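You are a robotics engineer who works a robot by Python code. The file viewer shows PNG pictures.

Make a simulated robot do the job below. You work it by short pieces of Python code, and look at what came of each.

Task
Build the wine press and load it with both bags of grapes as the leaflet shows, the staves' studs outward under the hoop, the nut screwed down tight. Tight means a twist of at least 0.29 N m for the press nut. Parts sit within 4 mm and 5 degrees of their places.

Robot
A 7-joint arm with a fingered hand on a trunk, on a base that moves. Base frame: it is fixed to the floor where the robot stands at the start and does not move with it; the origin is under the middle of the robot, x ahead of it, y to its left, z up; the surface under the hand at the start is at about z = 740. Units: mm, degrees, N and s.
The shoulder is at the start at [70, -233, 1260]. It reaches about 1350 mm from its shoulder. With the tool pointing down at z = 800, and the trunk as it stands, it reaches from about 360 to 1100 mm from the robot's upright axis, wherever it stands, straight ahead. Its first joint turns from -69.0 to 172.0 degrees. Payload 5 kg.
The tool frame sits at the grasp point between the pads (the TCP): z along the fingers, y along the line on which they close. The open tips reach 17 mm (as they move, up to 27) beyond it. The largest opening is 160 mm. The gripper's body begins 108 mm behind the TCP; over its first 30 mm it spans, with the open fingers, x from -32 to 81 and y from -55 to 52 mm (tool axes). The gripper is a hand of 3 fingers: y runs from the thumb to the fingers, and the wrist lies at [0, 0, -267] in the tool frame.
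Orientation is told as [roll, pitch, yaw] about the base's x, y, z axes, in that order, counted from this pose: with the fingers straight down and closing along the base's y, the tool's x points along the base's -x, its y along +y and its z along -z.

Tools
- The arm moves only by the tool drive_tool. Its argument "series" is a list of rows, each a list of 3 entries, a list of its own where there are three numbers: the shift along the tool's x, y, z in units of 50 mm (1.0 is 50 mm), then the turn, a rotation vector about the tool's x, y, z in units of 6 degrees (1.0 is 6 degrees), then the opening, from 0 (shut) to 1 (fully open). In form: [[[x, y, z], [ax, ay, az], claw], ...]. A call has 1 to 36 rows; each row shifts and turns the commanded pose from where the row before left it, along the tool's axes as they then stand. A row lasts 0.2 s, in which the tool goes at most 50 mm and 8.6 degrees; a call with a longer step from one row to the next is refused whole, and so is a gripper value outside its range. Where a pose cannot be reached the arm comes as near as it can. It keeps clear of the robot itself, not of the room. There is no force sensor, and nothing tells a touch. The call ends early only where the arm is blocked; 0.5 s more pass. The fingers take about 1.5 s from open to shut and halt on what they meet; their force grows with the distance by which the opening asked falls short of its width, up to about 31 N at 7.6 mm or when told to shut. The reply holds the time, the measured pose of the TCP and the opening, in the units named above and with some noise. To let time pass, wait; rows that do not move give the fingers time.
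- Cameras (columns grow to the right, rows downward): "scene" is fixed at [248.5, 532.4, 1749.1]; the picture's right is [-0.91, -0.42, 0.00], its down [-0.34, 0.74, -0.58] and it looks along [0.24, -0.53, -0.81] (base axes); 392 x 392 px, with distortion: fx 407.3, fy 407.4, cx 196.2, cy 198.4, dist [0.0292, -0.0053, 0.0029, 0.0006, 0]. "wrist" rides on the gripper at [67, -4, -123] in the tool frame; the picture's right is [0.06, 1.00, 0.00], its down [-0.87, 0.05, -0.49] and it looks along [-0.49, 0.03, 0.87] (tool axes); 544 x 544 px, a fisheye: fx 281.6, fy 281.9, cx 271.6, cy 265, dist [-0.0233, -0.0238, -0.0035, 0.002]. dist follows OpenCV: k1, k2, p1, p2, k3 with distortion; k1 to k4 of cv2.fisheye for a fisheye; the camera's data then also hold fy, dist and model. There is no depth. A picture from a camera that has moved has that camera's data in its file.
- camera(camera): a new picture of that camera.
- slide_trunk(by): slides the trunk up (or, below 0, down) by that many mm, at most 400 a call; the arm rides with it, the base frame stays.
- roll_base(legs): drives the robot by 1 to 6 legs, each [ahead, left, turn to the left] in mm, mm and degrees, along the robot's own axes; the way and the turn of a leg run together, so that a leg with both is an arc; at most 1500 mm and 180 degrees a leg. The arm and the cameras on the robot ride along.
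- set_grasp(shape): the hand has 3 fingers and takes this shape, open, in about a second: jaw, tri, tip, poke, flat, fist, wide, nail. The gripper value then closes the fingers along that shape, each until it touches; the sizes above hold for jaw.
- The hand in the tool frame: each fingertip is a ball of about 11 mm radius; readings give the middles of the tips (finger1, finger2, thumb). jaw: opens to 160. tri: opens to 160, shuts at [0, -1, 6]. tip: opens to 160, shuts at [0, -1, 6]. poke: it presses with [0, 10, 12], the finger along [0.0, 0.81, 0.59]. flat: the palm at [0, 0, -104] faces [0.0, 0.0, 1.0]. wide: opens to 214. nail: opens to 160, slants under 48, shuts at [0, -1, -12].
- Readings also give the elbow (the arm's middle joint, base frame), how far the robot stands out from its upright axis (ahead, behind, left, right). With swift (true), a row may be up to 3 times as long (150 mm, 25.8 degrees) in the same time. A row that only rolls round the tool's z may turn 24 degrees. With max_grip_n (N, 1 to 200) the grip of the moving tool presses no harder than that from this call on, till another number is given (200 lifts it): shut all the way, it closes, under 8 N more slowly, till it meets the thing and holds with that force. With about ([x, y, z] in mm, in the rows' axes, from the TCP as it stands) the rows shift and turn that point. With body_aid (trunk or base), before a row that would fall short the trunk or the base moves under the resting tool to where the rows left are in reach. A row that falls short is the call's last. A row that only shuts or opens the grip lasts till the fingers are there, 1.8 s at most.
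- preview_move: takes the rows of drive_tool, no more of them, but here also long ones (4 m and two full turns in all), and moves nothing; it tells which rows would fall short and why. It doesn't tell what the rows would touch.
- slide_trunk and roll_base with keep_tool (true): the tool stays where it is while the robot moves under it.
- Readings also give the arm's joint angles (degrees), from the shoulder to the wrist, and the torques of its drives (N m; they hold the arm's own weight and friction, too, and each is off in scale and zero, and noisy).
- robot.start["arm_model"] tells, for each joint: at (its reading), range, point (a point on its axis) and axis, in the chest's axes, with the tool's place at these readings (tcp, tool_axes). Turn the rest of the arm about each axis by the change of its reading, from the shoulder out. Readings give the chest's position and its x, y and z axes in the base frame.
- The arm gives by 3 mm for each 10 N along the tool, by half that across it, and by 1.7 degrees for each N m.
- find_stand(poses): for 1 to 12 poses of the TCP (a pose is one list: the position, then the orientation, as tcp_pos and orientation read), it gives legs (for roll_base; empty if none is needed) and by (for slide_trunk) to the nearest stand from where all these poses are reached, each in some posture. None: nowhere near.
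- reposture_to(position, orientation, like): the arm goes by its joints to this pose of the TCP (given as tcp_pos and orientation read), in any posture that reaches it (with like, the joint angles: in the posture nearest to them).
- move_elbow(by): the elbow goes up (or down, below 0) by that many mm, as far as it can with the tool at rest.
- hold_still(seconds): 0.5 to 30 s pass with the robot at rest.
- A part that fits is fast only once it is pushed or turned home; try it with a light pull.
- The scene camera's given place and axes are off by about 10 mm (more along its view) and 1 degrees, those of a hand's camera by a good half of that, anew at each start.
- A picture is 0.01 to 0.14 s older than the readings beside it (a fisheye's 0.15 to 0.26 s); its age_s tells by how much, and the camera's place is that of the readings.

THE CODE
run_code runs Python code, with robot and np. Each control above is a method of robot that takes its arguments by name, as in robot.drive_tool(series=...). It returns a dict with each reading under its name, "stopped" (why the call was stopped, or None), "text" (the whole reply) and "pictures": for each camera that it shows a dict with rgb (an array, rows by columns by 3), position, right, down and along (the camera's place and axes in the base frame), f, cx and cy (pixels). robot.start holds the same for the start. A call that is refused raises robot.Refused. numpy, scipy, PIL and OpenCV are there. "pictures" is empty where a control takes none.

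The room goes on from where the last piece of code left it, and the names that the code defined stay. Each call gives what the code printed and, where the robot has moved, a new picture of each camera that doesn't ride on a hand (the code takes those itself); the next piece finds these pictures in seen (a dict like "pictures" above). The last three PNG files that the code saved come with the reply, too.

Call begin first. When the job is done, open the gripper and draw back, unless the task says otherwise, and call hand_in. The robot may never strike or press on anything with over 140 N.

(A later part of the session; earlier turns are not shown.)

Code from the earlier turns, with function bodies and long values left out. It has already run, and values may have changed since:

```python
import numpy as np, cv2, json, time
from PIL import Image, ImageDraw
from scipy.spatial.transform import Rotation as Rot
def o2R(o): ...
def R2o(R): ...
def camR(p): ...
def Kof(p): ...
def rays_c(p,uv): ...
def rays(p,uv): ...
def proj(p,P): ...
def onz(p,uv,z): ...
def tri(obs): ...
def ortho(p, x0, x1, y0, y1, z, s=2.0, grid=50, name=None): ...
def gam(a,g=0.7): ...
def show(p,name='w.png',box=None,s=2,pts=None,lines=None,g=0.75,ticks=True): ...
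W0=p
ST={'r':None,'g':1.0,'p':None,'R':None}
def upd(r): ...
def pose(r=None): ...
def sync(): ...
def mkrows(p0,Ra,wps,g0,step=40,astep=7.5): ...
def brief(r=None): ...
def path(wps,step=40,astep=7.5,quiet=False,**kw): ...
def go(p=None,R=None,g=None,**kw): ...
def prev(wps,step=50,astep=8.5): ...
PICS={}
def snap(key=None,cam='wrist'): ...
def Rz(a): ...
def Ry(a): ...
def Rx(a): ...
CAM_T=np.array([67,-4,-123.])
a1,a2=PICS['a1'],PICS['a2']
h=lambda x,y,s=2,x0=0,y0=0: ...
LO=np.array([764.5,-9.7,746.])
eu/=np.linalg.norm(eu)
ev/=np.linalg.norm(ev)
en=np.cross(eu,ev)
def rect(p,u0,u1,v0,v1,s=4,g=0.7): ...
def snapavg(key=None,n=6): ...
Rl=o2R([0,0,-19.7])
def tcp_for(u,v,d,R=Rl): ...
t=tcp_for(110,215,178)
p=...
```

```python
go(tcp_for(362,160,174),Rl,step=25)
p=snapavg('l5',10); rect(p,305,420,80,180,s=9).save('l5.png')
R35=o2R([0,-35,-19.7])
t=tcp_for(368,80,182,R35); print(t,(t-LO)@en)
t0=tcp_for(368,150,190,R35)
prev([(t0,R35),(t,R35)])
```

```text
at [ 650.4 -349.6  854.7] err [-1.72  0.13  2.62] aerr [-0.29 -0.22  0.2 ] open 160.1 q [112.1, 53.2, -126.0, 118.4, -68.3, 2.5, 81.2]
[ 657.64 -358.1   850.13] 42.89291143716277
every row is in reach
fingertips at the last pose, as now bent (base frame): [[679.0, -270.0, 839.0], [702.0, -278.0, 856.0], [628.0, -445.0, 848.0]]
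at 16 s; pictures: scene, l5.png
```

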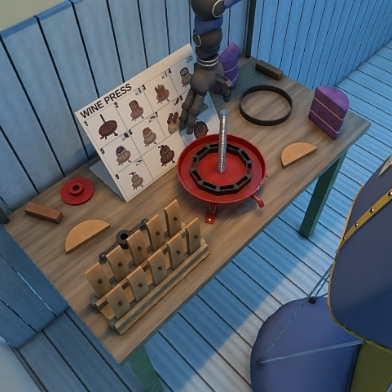

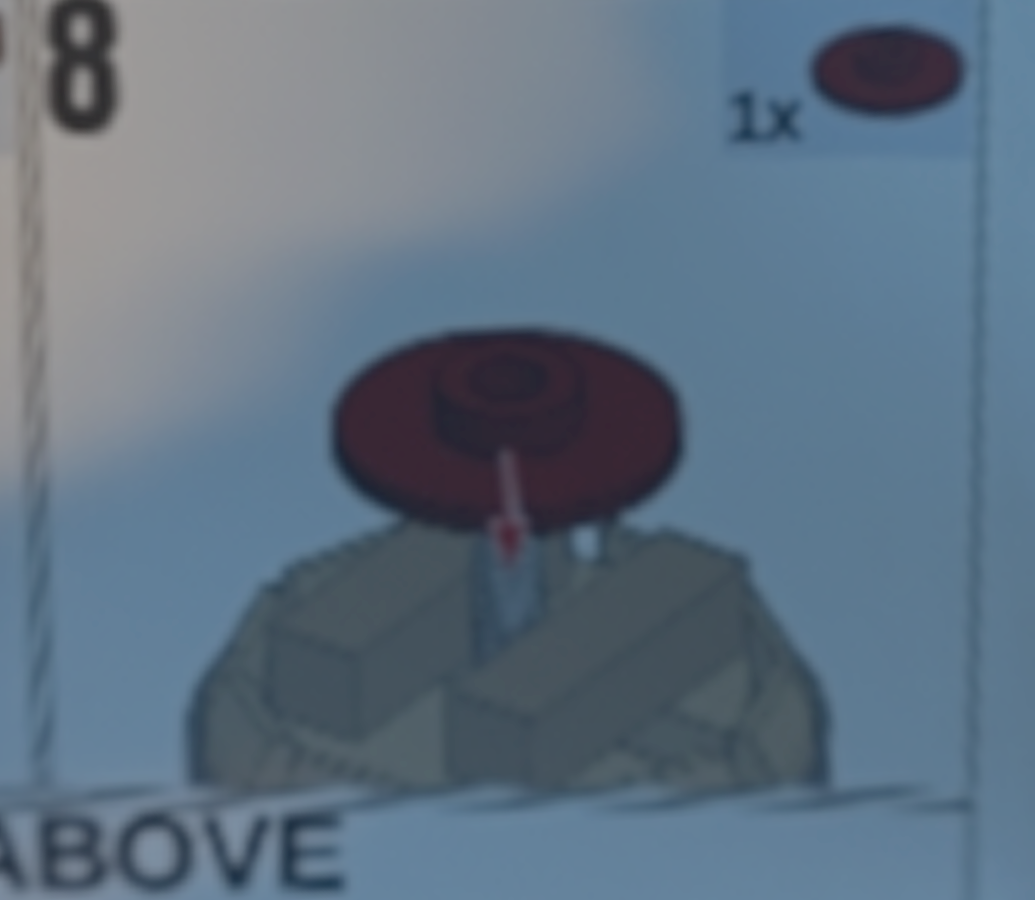

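```python
path([(tcp_for(368,170,200),Rl),(t0,R35),(t,R35)],step=20,astep=5)
p=snapavg('l6',10); rect(p,270,410,0,100,s=8).save('l6.png')
path([(t0,R35),(tcp_for(362,185,190),Rl),(tcp_for(262,185,180),Rl),(tcp_for(262,165,173),Rl)],step=25,astep=5)
p=snapavg('l7',10); rect(p,205,320,80,180,s=9).save('l7.png')
rect(p,150,280,0,95,s=8).save('l7b.png')
```

```text
at [ 657.8 -356.5  851.9] err [0.16 1.6  1.77] aerr [-0.2   0.18  0.03] open 160.1 q [106.5, 54.1, -127.1, 134.4, -70.5, -44.2, 96.7]
at [ 689.3 -255.3  859.9] err [0.14 1.48 4.17] aerr [-0.  -0.   0.2] open 160.1 q [106.8, 44.1, -118.5, 114.4, -70.1, 3.9, 87.6]
at 24 s; pictures: scene, l6.png, l7.png, l7b.png
```

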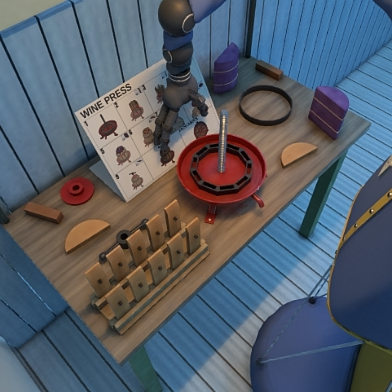

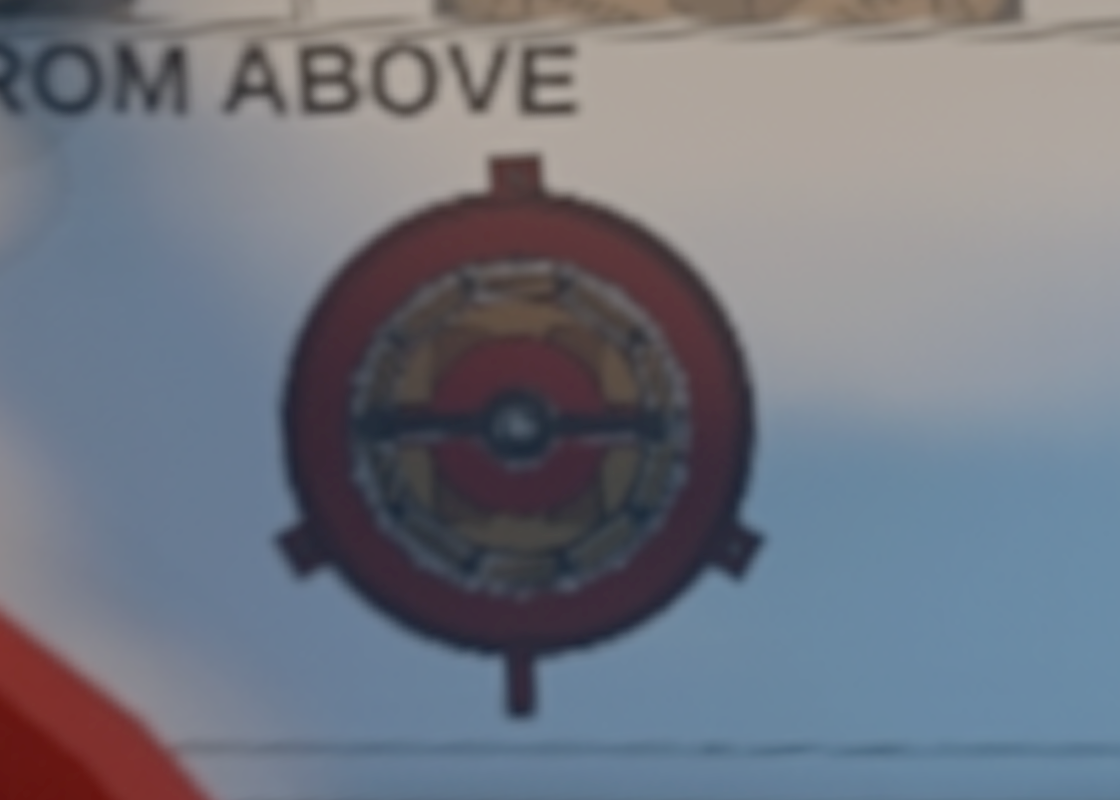

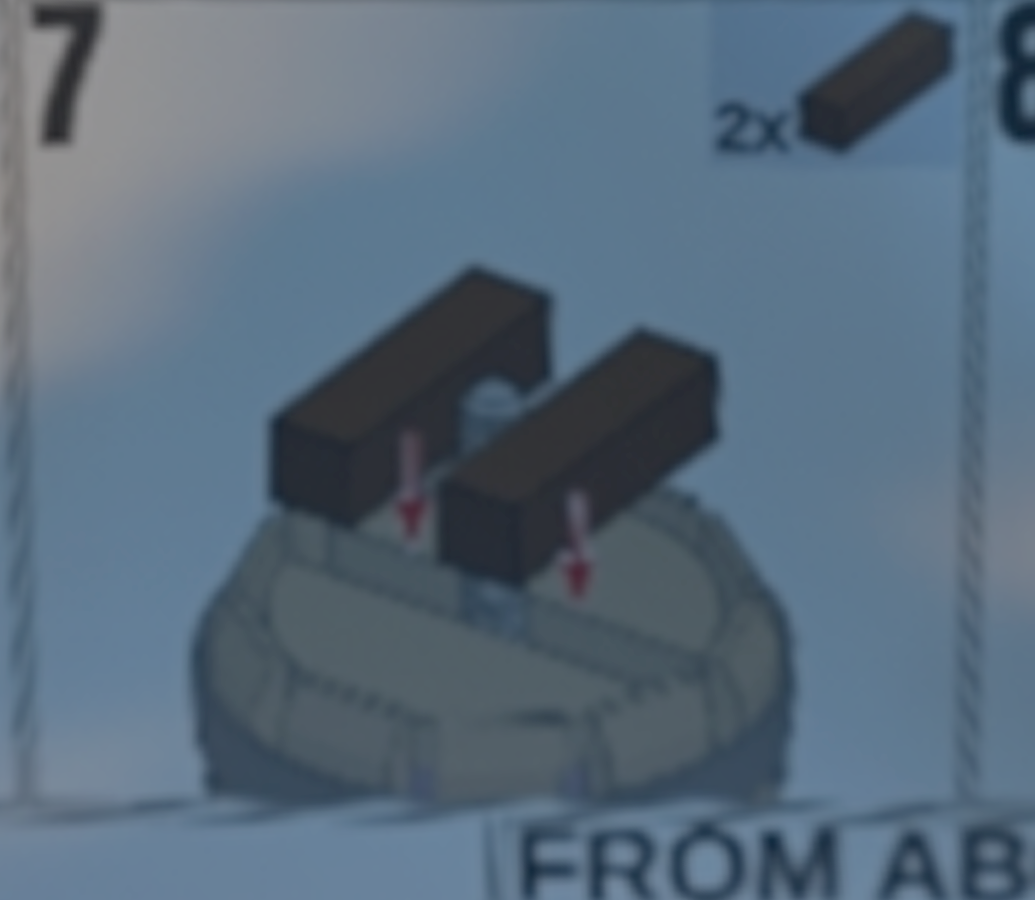

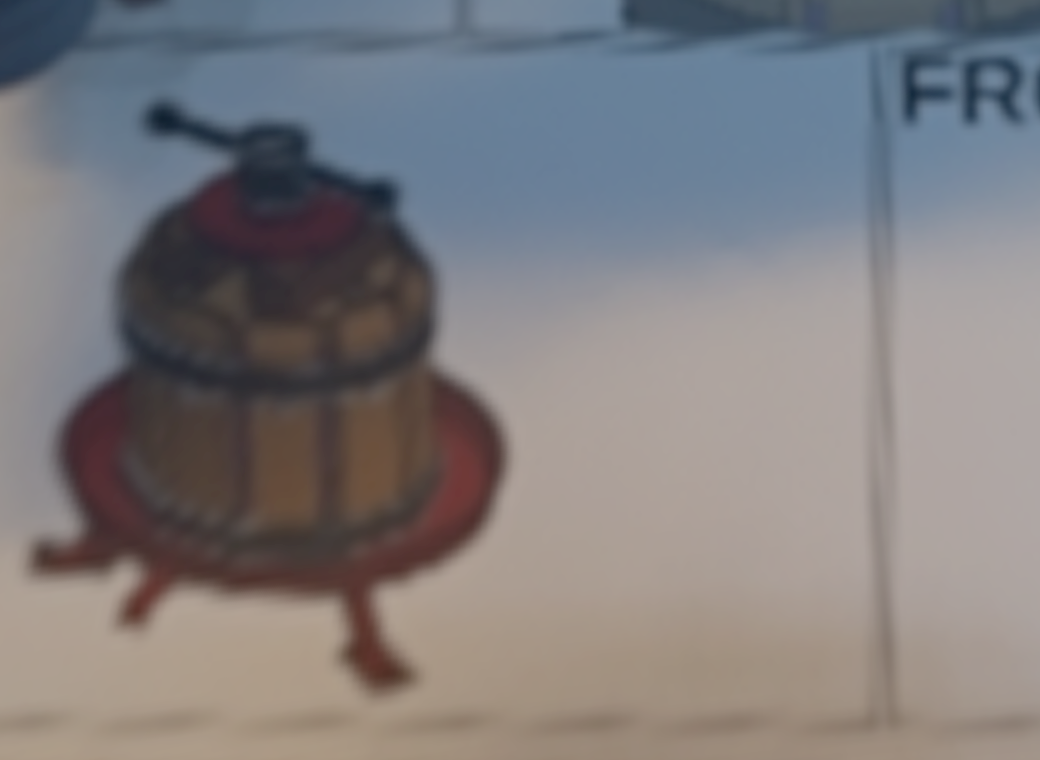

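```python
go(tcp_for(160,165,173),Rl,step=25)
p=snapavg('l8',10); rect(p,105,220,80,180,s=9).save('l8.png')
go(tcp_for(55,165,173),Rl,step=25)
p=snapavg('l9',10); rect(p,0,115,80,180,s=9).save('l9.png')
go(tcp_for(55,120,175),Rl,step=25)
p=snapavg('l10',10); rect(p,0,115,0,100,s=9).save('l10.png')
```

```text
at [ 725.3 -158.4  857.1] err [1.78 2.34 1.37] aerr [-0.06  0.13  0.2 ] open 160.1 q [104.9, 33.7, -116.2, 108.8, -69.4, 5.9, 92.9]
at [759.8 -60.  857.1] err [0.91 1.88 1.37] aerr [-0.06  0.13  0.2 ] open 160.1 q [102.8, 23.7, -113.5, 100.8, -70.0, 7.9, 95.7]
at [734.1 -53.8 821.7] err [-0.06 -0.77  2.57] aerr [-0.  -0.   0.2] open 160.1 q [100.4, 23.4, -114.5, 103.2, -68.1, 4.4, 98.2]
at 30 s; pictures: scene, l8.png, l9.png, l10.png
```

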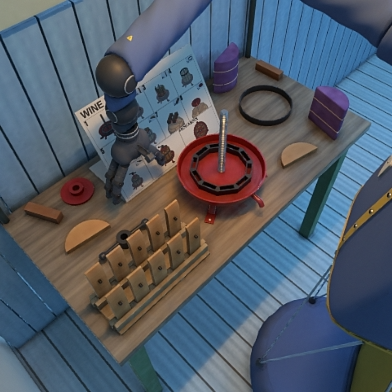

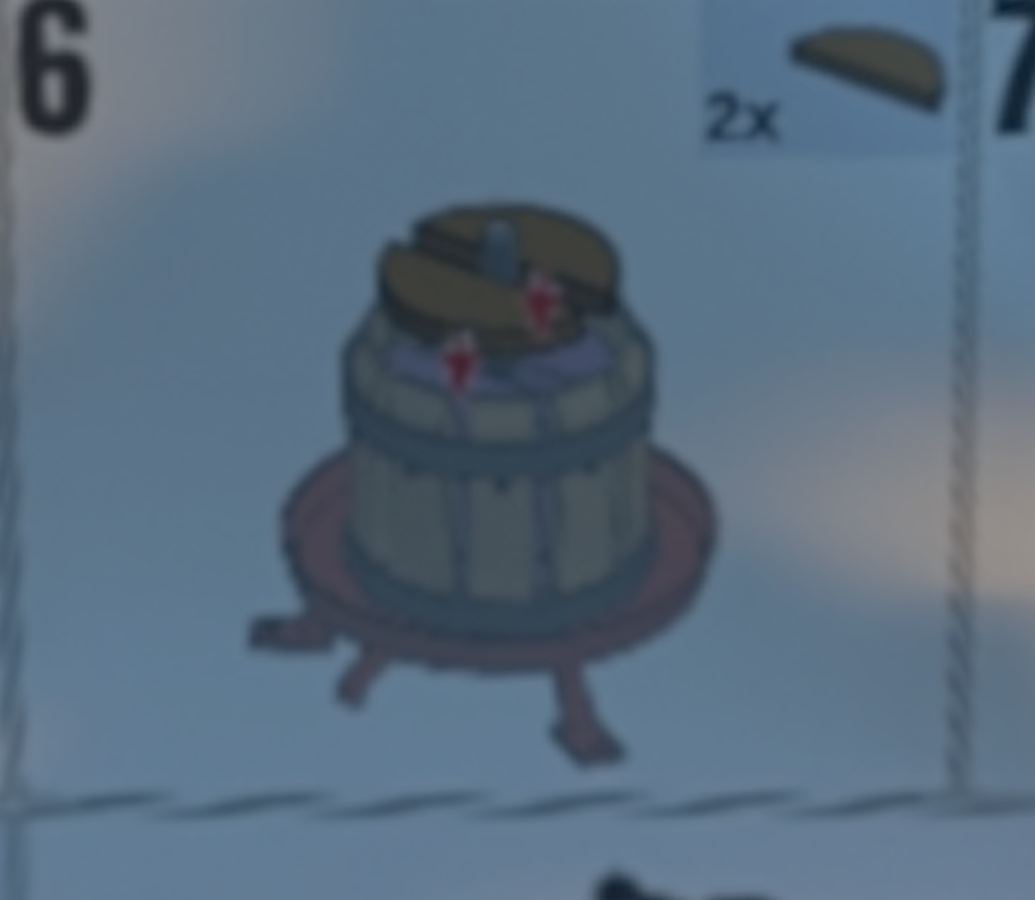

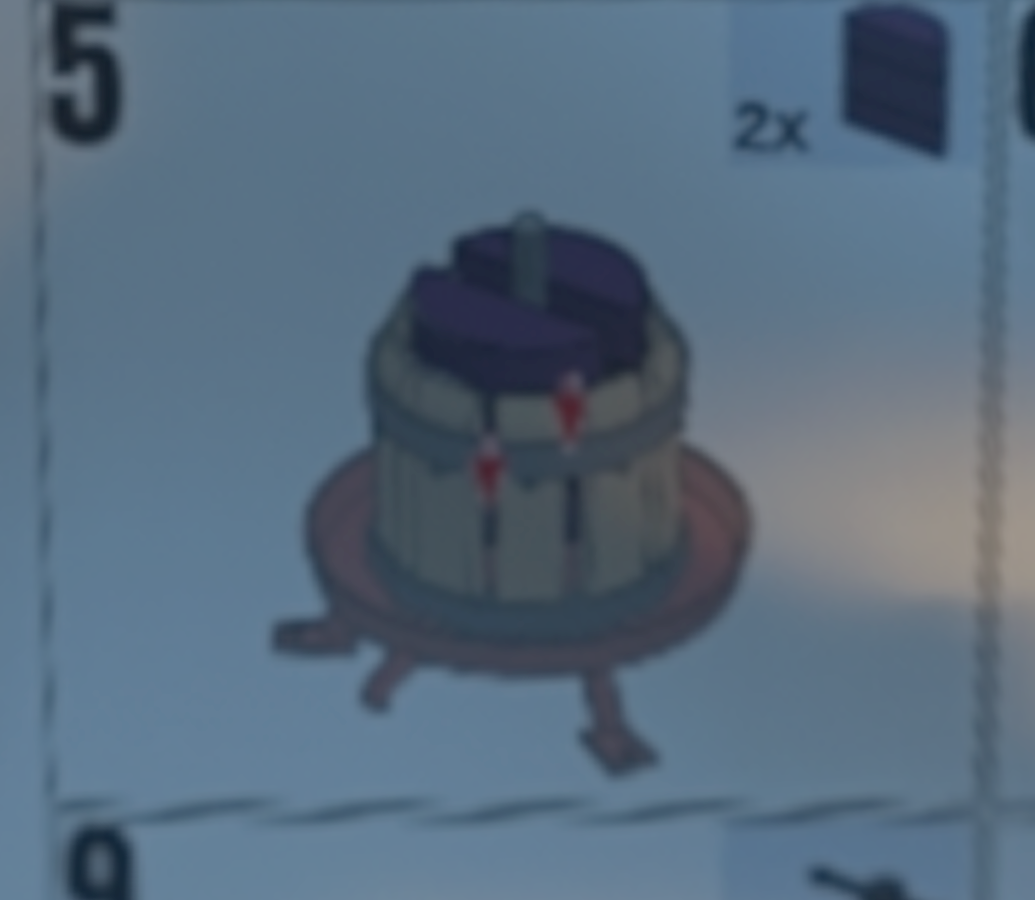

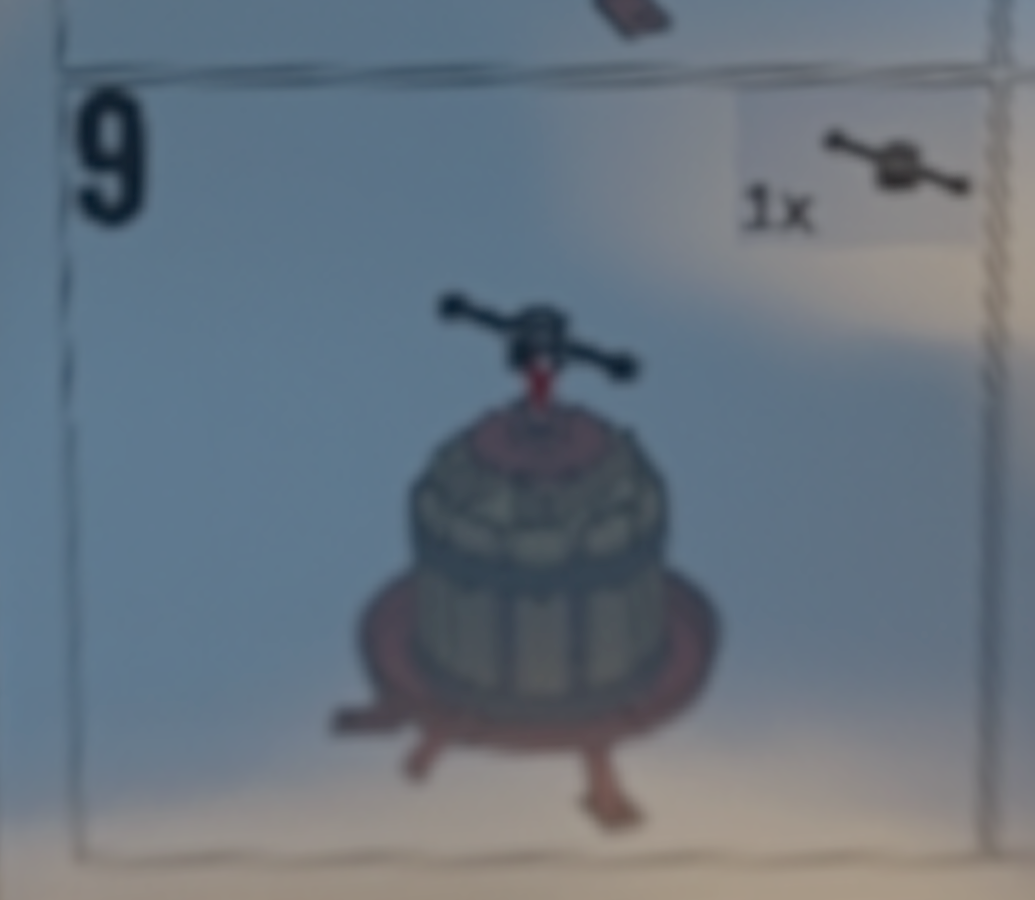

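```python
path([(tcp_for(55,200,190),Rl),([720,-70,1100],Rl)],step=30)
def look(key,p,o,n=4,via=None,step=40):
    R=o2R(o) if len(np.shape(o))==1 else o
    path((via or [])+[(p,R)],step=step); return snapavg(key,n)
for k,pp,o in [('c1',[620,-150,1090],[0,10,-20]),('c2',[560,-260,1090],[0,0,-75]),('c3',[560,-140,1090],[0,0,30]),('c4',[540,-140,1090],[0,0,90]),('c5',[500,-170,1090],[0,0,160]),('c6',[520,-240,1090],[0,0,225])]:
    look(k,pp,o)
W=Image.new('RGB',(544*3,544*2))
for i in range(6): W.paste(Image.fromarray(gam(PICS['c%d'%(i+1)]['rgb'])),(544*(i%3),544*(i//3)))
W.save('m.png')
```

```text
at [ 717.1  -69.5 1101.5] err [-2.9  0.5  1.5] aerr [-0.  -0.   0.2] open 160.1 q [126.9, 24.5, -116.6, 107.7, -70.3, 28.4, 99.9]
at [ 617.2 -150.9 1091.1] err [-2.8 -0.9  1.1] aerr [ 0.15 -0.16  0.07] open 160.1 q [128.4, 36.2, -117.2, 118.6, -71.0, 34.7, 99.7]
at [ 559.2 -259.9 1091.7] err [-0.8  0.1  1.7] aerr [0.17 0.15 0.3 ] open 160.1 q [136.1, 48.7, -120.5, 132.4, -75.0, 25.1, 153.7]
at [ 558.6 -141.1 1090.5] err [-1.4 -1.1  0.5] aerr [-0.24  0.21  0.  ] open 160.1 q [134.2, 35.3, -117.5, 131.6, -66.9, 26.2, 62.9]
at [ 538.8 -139.6 1092.7] err [-1.2  0.4  2.7] aerr [ 0.1 -0.1 -0. ] open 160.1 q [136.3, 35.3, -118.6, 134.2, -64.6, 26.3, 5.3]
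at [ 498.8 -169.9 1091.2] err [-1.2  0.1  1.2] aerr [ 0.03  0.09 -0.2 ] open 160.1 q [139.5, 39.1, -120.3, 139.8, -63.9, 26.4, -63.2]
at [ 519.8 -237.3 1092.7] err [-0.2  2.7  2.7] aerr [0.28 0.14 0.2 ] open 160.1 q [142.7, 45.6, -126.2, 137.8, -67.4, 26.5, -139.2]
at 51 s; pictures: scene, m.png
```

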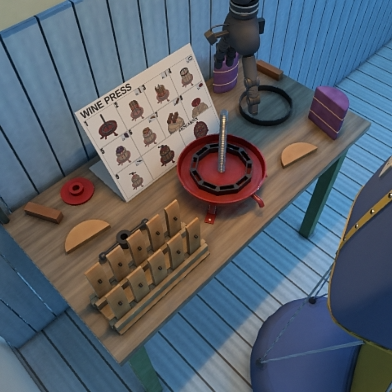

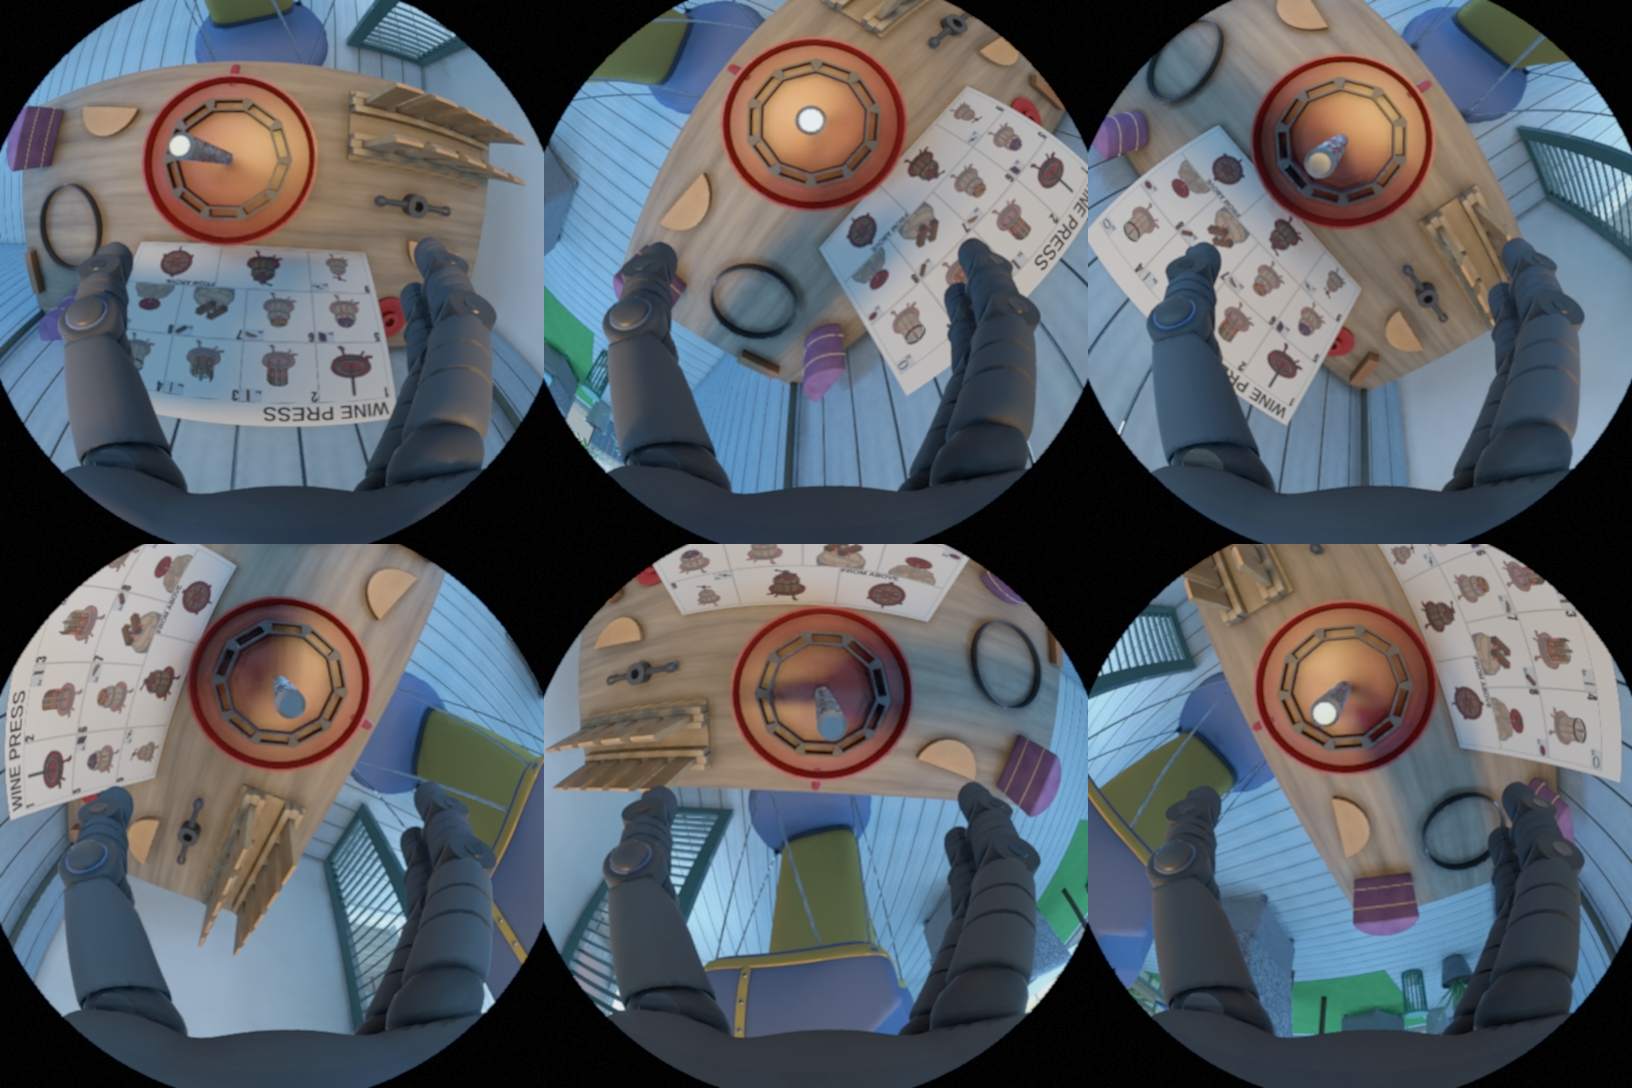

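```python
PICS['w0']=W0; W0['tcp']=np.array(robot.start['tcp_pos']); W0['Rt']=o2R(robot.start['orientation'])
# camera in tool frame as reported
for k in ['a1','c2','c5','l6']:
    p=PICS[k]; print(k,p['Rt'].T@(p['position']-p['tcp']),(p['Rt'].T@camR(p)).ravel())
# finger mask for the open hand
st=np.array([cv2.cvtColor(PICS[k]['rgb'],cv2.COLOR_RGB2GRAY) for k in PICS]).astype(float)
mask=np.zeros((544,544),np.uint8); cv2.circle(mask,(272,265),288,255,-1)
cv2.fillPoly(mask,[np.array([(95,238),(138,238),(140,360),(195,480),(345,480),(395,350),(395,275),(408,232),(450,232),(503,305),(503,544),(50,544),(50,300)])],0)
MASK=mask
def rectg(p,s=2.0):
    us=np.arange(0,420,1/s); vs=np.arange(0,300,1/s); U,V=np.meshgrid(us,vs)
    P=LO+U.reshape(-1,1)*eu+V.reshape(-1,1)*ev
    uv=proj(p,P).astype(np.float32).reshape(len(vs),len(us),2)
    g=cv2.remap(cv2.cvtColor(p['rgb'],cv2.COLOR_RGB2GRAY).astype(np.float32),uv[...,0],uv[...,1],cv2.INTER_CUBIC)
    m=cv2.remap(MASK,uv[...,0],uv[...,1],cv2.INTER_NEAREST)
    g=np.log(np.maximum(g,3)); g=cv2.GaussianBlur(g,(0,0),1.5)-cv2.GaussianBlur(g,(0,0),9)
    return g,m
RG={k:rectg(PICS[k]) for k in PICS}
ref,mref=RG['a1']
pts=cv2.goodFeaturesToTrack(ref,120,0.03,24,mask=cv2.erode(mref,np.ones((51,51)),borderValue=0),blockSize=15).reshape(-1,2).round().astype(int)
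def subpix(c):
    j,i=np.unravel_index(c.argmax(),c.shape)
    if not(0<i<c.shape[1]-1 and 0<j<c.shape[0]-1): return None
    dx=.5*(c[j,i-1]-c[j,i+1])/(c[j,i-1]-2*c[j,i]+c[j,i+1]); dy=.5*(c[j-1,i]-c[j+1,i])/(c[j-1,i]-2*c[j,i]+c[j+1,i])
    return i+dx,j+dy,c[j,i]
OBS=[]
H=22;SR=26
for k,(g,m) in RG.items():
    gp=cv2.copyMakeBorder(g,60,60,60,60,cv2.BORDER_CONSTANT); mp=cv2.copyMakeBorder(m,60,60,60,60,cv2.BORDER_CONSTANT); n=0; ds=[]
    for i,(x,y) in enumerate(pts):
        T=ref[y-H:y+H+1,x-H:x+H+1]
        c=cv2.matchTemplate(gp[y+60-H-SR:y+60+H+SR+1,x+60-H-SR:x+60+H+SR+1],T,cv2.TM_CCOEFF_NORMED); q=subpix(c)
        if q is None or q[2]<0.85: continue
        xx,yy=x+q[0]-SR,y+q[1]-SR
        if mp[int(yy)+60-H:int(yy)+60+H,int(xx)+60-H:int(xx)+60+H].min()==0: continue
        OBS.append((k,i,proj(PICS[k],LO+xx/2*eu+yy/2*ev)[0])); n+=1; ds.append(((xx-x)/2,(yy-y)/2))
    print(k,n,np.mean(ds,0) if n else '')
```

```text
a1 [  67.57   -4.67 -121.21] [ 0.06 -0.87 -0.49  1.    0.06  0.03  0.   -0.49  0.87]
c2 [  64.5    -4.29 -122.08] [ 0.06 -0.87 -0.49  1.    0.05  0.03  0.   -0.49  0.87]
c5 [  67.84   -1.66 -120.07] [ 0.06 -0.87 -0.49  1.    0.05  0.03 -0.   -0.49  0.87]
l6 [  67.71   -8.19 -121.34] [ 0.06 -0.87 -0.49  1.    0.05  0.03 -0.   -0.49  0.87]
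a1 120 [0. 0.]
a2 104 [ 2.34 -1.02]
l1 67 [ 2.8  -2.98]
l2 66 [ 2.78 -2.16]
l3 60 [-2.24 -3.96]
l4 58 [-3.65 -1.22]
l5 24 [-3.57 -0.58]
l6 17 [-5.73  4.52]
l7 31 [-1.51 -2.31]
l8 42 [ 0.98 -1.67]
l9 41 [ 2.41 -2.34]
l10 18 [ 3.97 -0.48]
c1 109 [ 0.86 -3.43]
c2 98 [ 6.97 -6.37]
c3 83 [-9.75 -4.78]
c4 0 
c5 0 
c6 12 [  8.46 -11.66]
w0 67 [ 4.86 -1.37]
at 51 s; pictures: none, as the robot has not moved
```

```python
print(ST['p'])
for i in range(6):
    r=upd(robot.hold_still(seconds=0.5)); p=snap(); p2=snap()
    print(r['tcp_pos'],r['orientation'],r['chest position'],r['robot x, y, heading'],p['position'],p2['position'],p['along']*100,p['tcp']+p['Rt']@CAM_T)
```

```text
[ 520. -240. 1090.]
[519.4, -237.8, 1092.7] [-0.3, 0.0, -134.9] [4.9, -4.1, 1258.2] [1.2, 0.7, 0.1] [ 563.  -190.  1213.9] [ 563.  -190.  1213.9] [-32.61 -36.75 -87.09] [ 564.32 -187.97 1215.72]
[519.4, -237.8, 1092.7] [-0.3, 0.1, -134.9] [4.9, -4.1, 1258.2] [1.2, 0.7, 0.1] [ 563.  -190.  1213.9] [ 563.  -190.  1213.9] [-32.61 -36.74 -87.1 ] [ 564.16 -188.12 1215.84]
[519.4, -237.8, 1092.7] [-0.3, 0.1, -134.9] [4.9, -4.1, 1258.2] [1.2, 0.7, 0.1] [ 563.  -190.  1213.9] [ 563.  -190.  1213.9] [-32.61 -36.74 -87.1 ] [ 564.16 -188.12 1215.84]
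[519.4, -237.8, 1092.7] [-0.3, 0.1, -134.9] [4.9, -4.1, 1258.2] [1.2, 0.7, 0.1] [ 563.  -190.  1213.9] [ 563.  -190.  1213.9] [-32.61 -36.74 -87.1 ] [ 564.16 -188.12 1215.84]
[519.4, -237.8, 1092.7] [-0.3, 0.1, -134.9] [4.9, -4.1, 1258.2] [1.2, 0.7, 0.1] [ 563.  -190.  1213.9] [ 563.  -190.  1213.9] [-32.61 -36.74 -87.1 ] [ 564.16 -188.12 1215.84]
[519.4, -237.8, 1092.7] [-0.3, 0.1, -134.9] [4.9, -4.1, 1258.2] [1.2, 0.7, 0.1] [ 563.  -190.  1213.9] [ 563.  -190.  1213.9] [-32.61 -36.74 -87.1 ] [ 564.16 -188.12 1215.84]
at 54 s; pictures: scene
```

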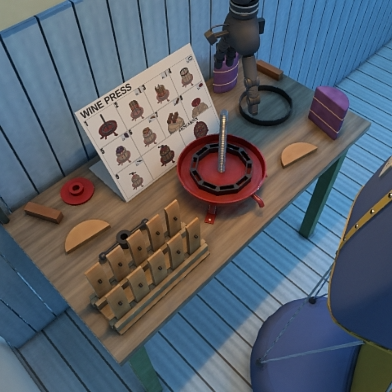

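```python
from scipy.optimize import least_squares
CMD={'a1':([660,-190,1120],o2R([0,-15,-18])),'a2':([640,-100,1120],o2R([0,0,-18])),'w0':(W0['tcp'],W0['Rt']),
 'l1':(tcp_for(110,215,178),Rl),'l2':(tcp_for(170,225,172),Rl),'l3':(tcp_for(265,225,172),Rl),'l4':(tcp_for(360,225,172),Rl),'l5':(tcp_for(362,160,174),Rl),
 'l6':(tcp_for(368,80,182,R35),R35),'l7':(tcp_for(262,165,173),Rl),'l8':(tcp_for(160,165,173),Rl),'l9':(tcp_for(55,165,173),Rl),'l10':(tcp_for(55,120,175),Rl)}
for k,pp,o in [('c1',[620,-150,1090],[0,10,-20]),('c2',[560,-260,1090],[0,0,-75]),('c3',[560,-140,1090],[0,0,30]),('c4',[540,-140,1090],[0,0,90]),('c5',[500,-170,1090],[0,0,160]),('c6',[520,-240,1090],[0,0,225])]: CMD[k]=(pp,o2R(o))
for k in CMD: PICS[k]['cp'],PICS[k]['cR']=np.array(CMD[k][0],float),CMD[k][1]
RCT=Rot.from_matrix([PICS[k]['Rt'].T@camR(PICS[k]) for k in PICS]).mean().as_matrix()
CT=np.mean([PICS[k]['Rt'].T@(PICS[k]['position']-PICS[k]['tcp']) for k in PICS],0); print(CT,RCT)
for k,p in PICS.items():
    Rc=camR(p)@RCT.T; tc=p['position']-Rc@CAM_T
    print(k,'camTCP-cmd',tc-p['cp'],Rot.from_matrix(Rc@p['cR'].T).as_rotvec(degrees=True),' read-cmd',p['tcp']-p['cp'],Rot.from_matrix(p['Rt']@p['cR'].T).as_rotvec(degrees=True))
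```

```text
[  66.24   -5.18 -121.38] [[ 0.06 -0.87 -0.49]
 [ 1.    0.05  0.03]
 [-0.   -0.49  0.87]]
a1 camTCP-cmd [-0.56 -1.26  2.22] [-0.09  0.22  0.14]  read-cmd [-0.4 -0.4  3.9] [0.09 0.29 0.1 ]
a2 camTCP-cmd [-0.91 -2.79  1.65] [0.04 0.03 0.38]  read-cmd [-1.8 -1.3  2.5] [ 0.06 -0.13  0.2 ]
l1 camTCP-cmd [-1.59 -1.63  0.81] [-0.17 -0.16  0.27]  read-cmd [-1.65  0.06  2.17] [-0.16 -0.15  0.2 ]
l2 camTCP-cmd [-1.35 -2.66  0.07] [-0.13 -0.14  0.14]  read-cmd [-2.32  0.48  1.77] [-0.16 -0.15  0.2 ]
l3 camTCP-cmd [-2.23 -2.28  0.16] [-0.07 -0.15  0.13]  read-cmd [-2.11 -0.47  2.67] [-0.16 -0.15  0.2 ]
l4 camTCP-cmd [ 1.85 -3.01  1.22] [-0.11 -0.18  0.15]  read-cmd [-0.21 -0.32  2.77] [-0.16 -0.15  0.2 ]
l5 camTCP-cmd [-1.22 -2.23  0.58] [-0.19 -0.18  0.23]  read-cmd [-1.62  0.23  2.72] [-0.16 -0.15  0.2 ]
l6 camTCP-cmd [-0.77 -2.86  0.22] [-0.12  0.    0.04]  read-cmd [0.16 1.3  1.67] [-0.12  0.15  0.09]
l7 camTCP-cmd [-0.83 -0.91  0.77] [0.11 0.15 0.08]  read-cmd [0.14 1.18 4.07] [0.  0.  0.2]
l8 camTCP-cmd [0.11 0.96 1.36] [ 0.06 -0.01  0.28]  read-cmd [-0.32  3.04  1.87] [0.  0.  0.2]
l9 camTCP-cmd [ 0.67  0.22 -0.3 ] [0.06 0.05 0.13]  read-cmd [0.91 2.18 1.17] [0.  0.  0.2]
l10 camTCP-cmd [-0.32 -1.41  0.48] [0.04 0.07 0.17]  read-cmd [ 0.44 -0.67  2.17] [0.03 0.09 0.2 ]
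c1 camTCP-cmd [-1.9  -2.21 -0.58] [ 0.01 -0.12  0.09]  read-cmd [-2.7 -1.4  0.9] [ 0.06 -0.13  0.08]
c2 camTCP-cmd [-1.01 -2.18  0.39] [0.03 0.2  0.38]  read-cmd [-1.2  0.4  1.3] [0.07 0.12 0.4 ]
c3 camTCP-cmd [-0.75 -0.64 -0.85] [-0.09  0.1  -0.23]  read-cmd [-1.4 -0.9  0.3] [-0.14  0.04 -0.3 ]
c4 camTCP-cmd [-1.77  0.9   0.06] [ 0.14 -0.1   0.08]  read-cmd [-1.2  1.5  1.9] [ 0.1 -0.1 -0. ]
c5 camTCP-cmd [-1.44 -2.29 -1.87] [-0.11 -0.12 -0.09]  read-cmd [-1.4  0.   1. ] [-0.16 -0.15 -0.  ]
c6 camTCP-cmd [-1.7   0.18  0.94] [0.17 0.11 0.1 ]  read-cmd [-0.6  2.2  2.7] [0.28 0.14 0.1 ]
w0 camTCP-cmd [ 0.56 -1.54 -0.74] [-0.1   0.01 -0.03]  read-cmd [0. 0. 0.] [0. 0. 0.]
at 54 s; pictures: none, as the robot has not moved
```

```python
for k,p in PICS.items():
    p['pos0']=p['position'].copy(); p['R0c']=camR(p)
def toolpose(p,src):
    if src=='cam':
        Rc=p['R0c']@RCT.T; return p['pos0']-Rc@CAM_T,Rc
    if src=='read': return p['tcp'],p['Rt']
    if src=='cmd': return p['cp'],p['cR']
    if src=='mix':
        a,b=toolpose(p,'cam'),toolpose(p,'read'); return (a[0]+b[0])/2,Rot.from_matrix([a[1],b[1]]).mean().as_matrix()
def setcam(p,x,src='cam',d=None):
    t,R=toolpose(p,src); q=dict(p)
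    if d is not None: t=t+d[:3]; R=Rot.from_rotvec(d[3:],degrees=True).as_matrix()@R
    Rc=R@Rot.from_rotvec(x[3:6],degrees=True).as_matrix()@RCT
    q['position']=t+R@(CAM_T+x[:3]); q['right'],q['down'],q['along']=Rc.T; return q
def BA(OBS,src,verbose=True):
    keys=sorted(set(o[0] for o in OBS)); 
    idx={k:np.array([o[1] for o in OBS if o[0]==k]) for k in keys}; uv={k:np.array([o[2] for o in OBS if o[0]==k]) for k in keys}
    N=max(o[1] for o in OBS)+1
    def pts3(x):
        A=np.zeros((N,3,3))+1e-9*np.eye(3); b=np.zeros((N,3)); cams={}
        for k in keys:
            q=cams[k]=setcam(PICS[k],x,src); d=rays(q,uv[k]); M=np.eye(3)-d[:,:,None]*d[:,None,:]
            A[idx[k]]+=M; b[idx[k]]+=M@q['position']
        return np.linalg.solve(A,b[...,None])[...,0],cams
    def f(x):
        X,cams=pts3(x); return np.concatenate([(proj(cams[k],X[idx[k]])-uv[k]).ravel() for k in keys]+[x[:3]/4*1,x[3:]/0.5*1])
    s=least_squares(f,np.zeros(6),loss='soft_l1'); X,cams=pts3(s.x)
    print(src,s.x,'rms',np.sqrt(np.mean(s.fun**2)))
    if verbose:
        for k in keys:
            e=proj(cams[k],X[idx[k]])-uv[k]; print('  ',k,len(e),e.mean(0),e.std(0))
    return s.x,X
for src in ('cmd','read','mix','cam'): x,X=BA(OBS,src,src=='cam')
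```

```text
cmd [ 7.38 -0.9  -0.07  0.01  0.45 -0.18] rms 0.8075169323483691
read [ 7.07 -0.72 -2.49 -0.15  0.23 -0.11] rms 0.7644770680822753
mix [ 7.78 -0.39 -1.55 -0.11  0.26 -0.13] rms 0.6364409111402116
cam [ 8.25 -0.3  -1.24 -0.09  0.3  -0.12] rms 0.6965990046191062
   a1 120 [ 0.2  -0.26] [0.21 0.19]
   a2 104 [ 0.36 -0.38] [0.22 0.16]
   c1 109 [-0.1   0.25] [0.24 0.19]
   c2 98 [-0.12  0.17] [0.17 0.17]
   c3 83 [-0.89  0.03] [0.25 0.21]
   c6 12 [-1.1   0.91] [0.24 3.11]
   l1 67 [-0.15  0.2 ] [0.44 0.27]
   l10 18 [0.25 0.03] [0.37 0.6 ]
   l2 66 [ 1.15 -0.3 ] [0.53 0.36]
   l3 60 [0.38 1.21] [0.62 0.49]
   l4 58 [ 0.45 -1.39] [0.55 0.32]
   l5 24 [ 0.42 -0.44] [0.26 0.4 ]
   l6 17 [-0.25  0.98] [0.57 0.61]
   l7 31 [-0.38  0.55] [0.8  0.56]
   l8 42 [-0.47 -0.41] [0.78 0.45]
   l9 41 [-1.4   0.15] [0.58 0.37]
   w0 67 [0.15 0.21] [0.21 0.16]
at 54 s; pictures: none, as the robot has not moved
```

```python
XC,_=BA(OBS,'mix',False)
def C(k): return setcam(PICS[k] if isinstance(k,str) else k,XC,'mix')
print(tri([(C('a1'),h(446,59)),(C('a2'),h(255,255)),(C('c1'),(178.5,146)),(C('c2'),(811-544,119.5)),(C('c6'),(1324.5-1088,712.5-544))]))
def mont(ims,nc,name):
    w,hh=ims[0].size; nr=-(-len(ims)//nc); W=Image.new('RGB',(w*nc,hh*nr))
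    for i,I in enumerate(ims): W.paste(I,(w*(i%nc),hh*(i//nc)))
    W.save(name)
mont([ortho(C('c%d'%i),420,650,-305,-75,815,s=2.2) for i in range(1,7)],3,'m.png')
```

```text
mix [ 7.78 -0.39 -1.55 -0.11  0.26 -0.13] rms 0.6364409111402116
(array([ 532.15, -189.59, 1040.58]), [0.3, 0.4, 0.2, 0.7, 1.3])
at 54 s; pictures: m.png
```

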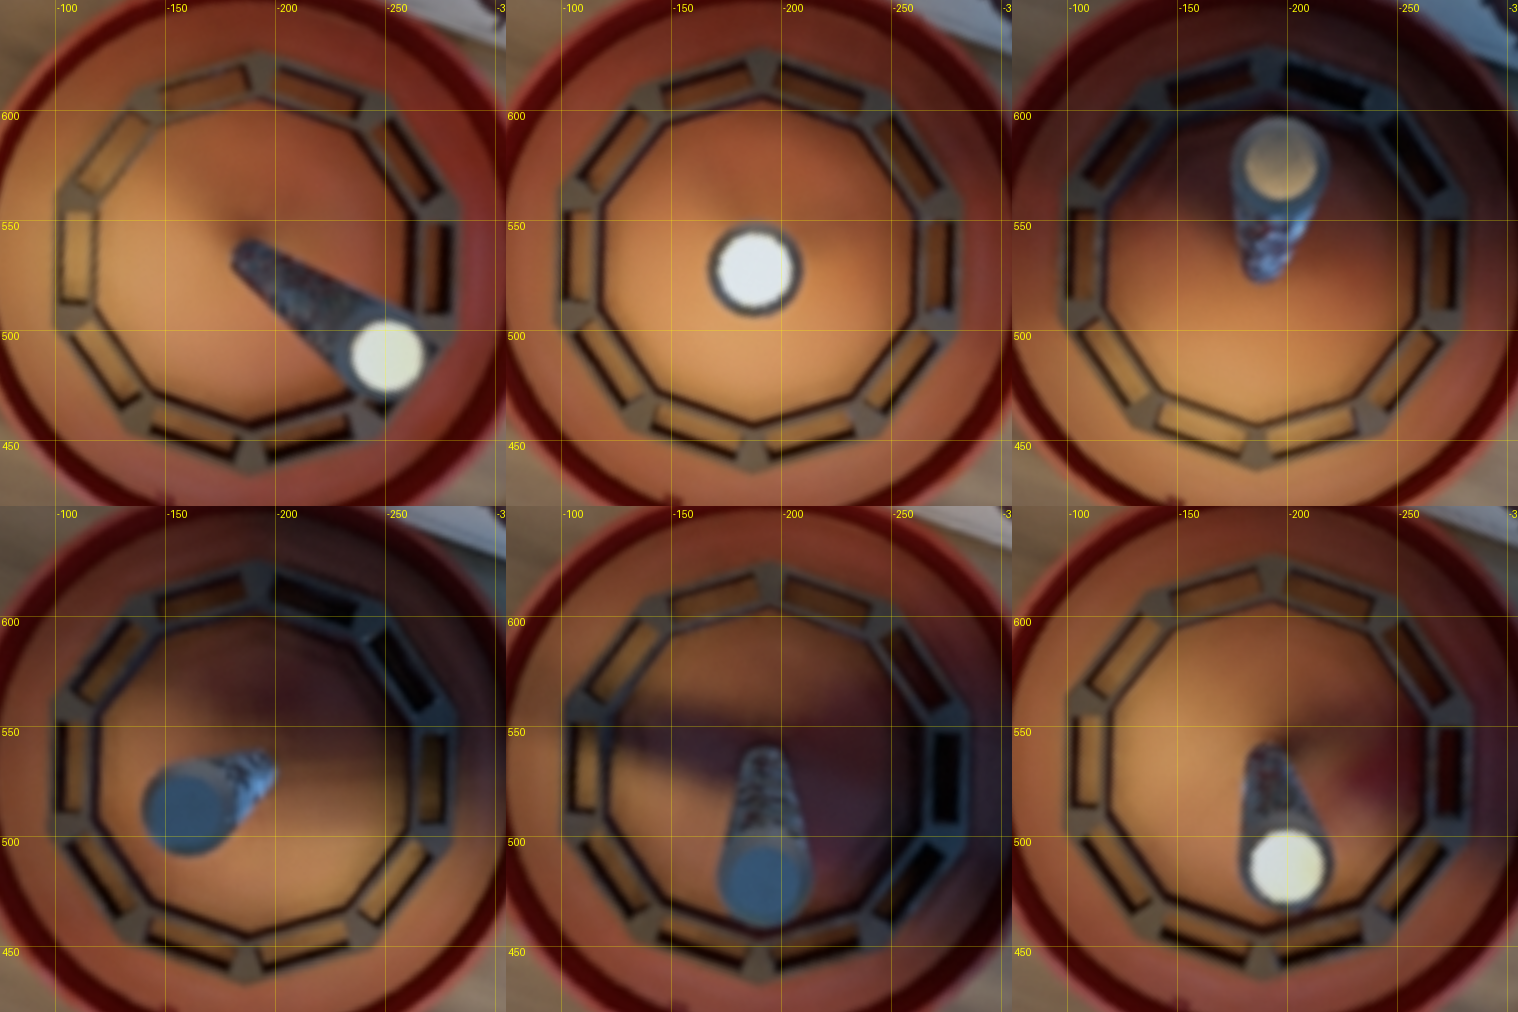

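```python
r=upd(robot.slide_trunk(by=270,keep_tool=True)); print(r['text'])
AX=np.array([532.5,-189.6])
def pol(r,a,z): return np.array([AX[0]+r*np.cos(np.radians(a)),AX[1]+r*np.sin(np.radians(a)),z])
def Ry_(y): return o2R([0,0,y])
wps=[(pol(78,45,1090),Ry_(225)),(pol(78,45,900),Ry_(225))]+[(pol(78,a,900),Ry_(a+180)) for a in range(30,-256,-15)]
prev(wps)
```

```text
t: 59.0
tcp_pos: [519.0, -240.1, 1091.2]
orientation: [-0.3, 0.0, -134.9]
opening: 160.1
shape: jaw
fingertips: [[14.9, 89.4, 5.4], [-14.9, 90.3, 5.7], [-0.1, -92.1, 4.8]]
joint angles: [114.9, 41.5, -136.2, 135.5, -56.7, -6.3, -140.5]
joint torques: [26.55, -6.66, 16.63, 3.35, -0.11, 0.48, -0.43]
elbow: [475.8, -587.4, 1691.9]
trunk travel left (down, up): [-920.0, 20.0]
robot x, y, heading: [1.2, 0.7, 0.1]
stands out: [610.0, 280.0, 280.0, 691.0]
chest position: [7.6, -7.0, 1531.4]
chest axes: [[1.0, 0.0, -0.0039], [0.0, 1.0, 0.0042], [0.0039, -0.0042, 1.0]]
every row is in reach
fingertips at the last pose, as now bent (base frame): [[595.0, -75.0, 896.0], [602.0, -104.0, 896.0], [423.0, -137.0, 896.0]]
at 59 s; pictures: scene
```

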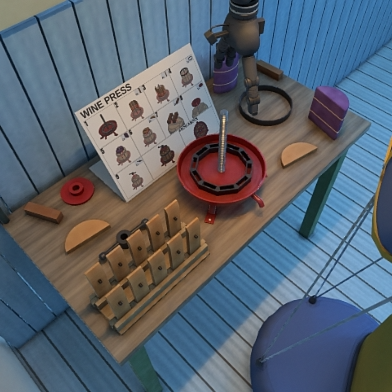

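```python
def snapavg(key=None,n=4,wait=0.5):
    upd(robot.hold_still(seconds=wait))
    ps=[snap() for i in range(n)]
    p=dict(ps[-1]); p['rgb']=np.clip(np.mean([q['rgb'].astype(float) for q in ps],0)+.5,0,255).astype(np.uint8)
    p['pos0']=p['position'].copy(); p['R0c']=camR(p); p['cp'],p['cR']=ST['p'].copy(),ST['R'].copy(); p['rd']={k:v for k,v in ST['r'].items() if k not in('pictures','text')}
    if key: PICS[key]=p
    return p
path([(pol(80,45,1090),Ry_(225)),(pol(80,45,900),Ry_(225))],step=30); snapavg('d0')
a=45
for i in range(1,6):
    path([(pol(80,b,900),Ry_(b+180)) for b in np.arange(a-12,a-61,-12)],step=30); a-=60; snapavg('d%d'%i)
go(pol(80,a,1090),step=30)
mont([Image.fromarray(gam(PICS['d%d'%i]['rgb'])) for i in range(6)],3,'m.png')
mont([ortho(C('d%d'%i),420,650,-305,-75,815,s=2.2) for i in range(6)],3,'m2.png')
```

```text
at [ 587.1 -131.   902.3] err [-1.97  2.03  2.3 ] aerr [0.21 0.21 0.1 ] open 160.1 q [89.9, 29.5, -126.4, 115.0, -56.3, -14.7, -144.0]
at [ 608.  -208.6  902.6] err [-1.77  1.71  2.6 ] aerr [ 0.07 -0.12  0.1 ] open 160.1 q [85.9, 39.2, -120.9, 112.9, -59.8, -15.7, -94.6]
at [ 550.9 -267.1  903.2] err [-2.31 -0.23  3.2 ] aerr [ 0.39 -0.31  0.1 ] open 160.1 q [82.4, 48.8, -117.7, 119.6, -62.1, -20.7, -38.1]
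at [ 474.8 -244.8  902.3] err [-1.13  1.37  2.3 ] aerr [ 0.14 -0.28 -0.  ] open 160.1 q [76.8, 49.3, -115.2, 127.1, -65.6, -28.0, 28.6]
at [ 453.2 -165.4  900.6] err [-2.03  3.49  0.6 ] aerr [ 0.08  0.29 -0.1 ] open 160.1 q [73.4, 40.1, -111.8, 128.0, -71.4, -29.8, 100.7]
at [ 509.9 -110.   902.7] err [-1.89  2.33  2.7 ] aerr [ 0.22 -0.05 -0.2 ] open 160.1 q [75.3, 33.6, -109.9, 121.5, -71.7, -25.2, 161.1]
at [ 510.2 -112.4 1091.4] err [-1.59 -0.07  1.4 ] aerr [ 0.24 -0.14 -0.1 ] open 160.1 q [89.1, 35.3, -99.5, 134.5, -83.3, -7.9, 173.7]
at 80 s; pictures: scene, m.png, m2.png
```

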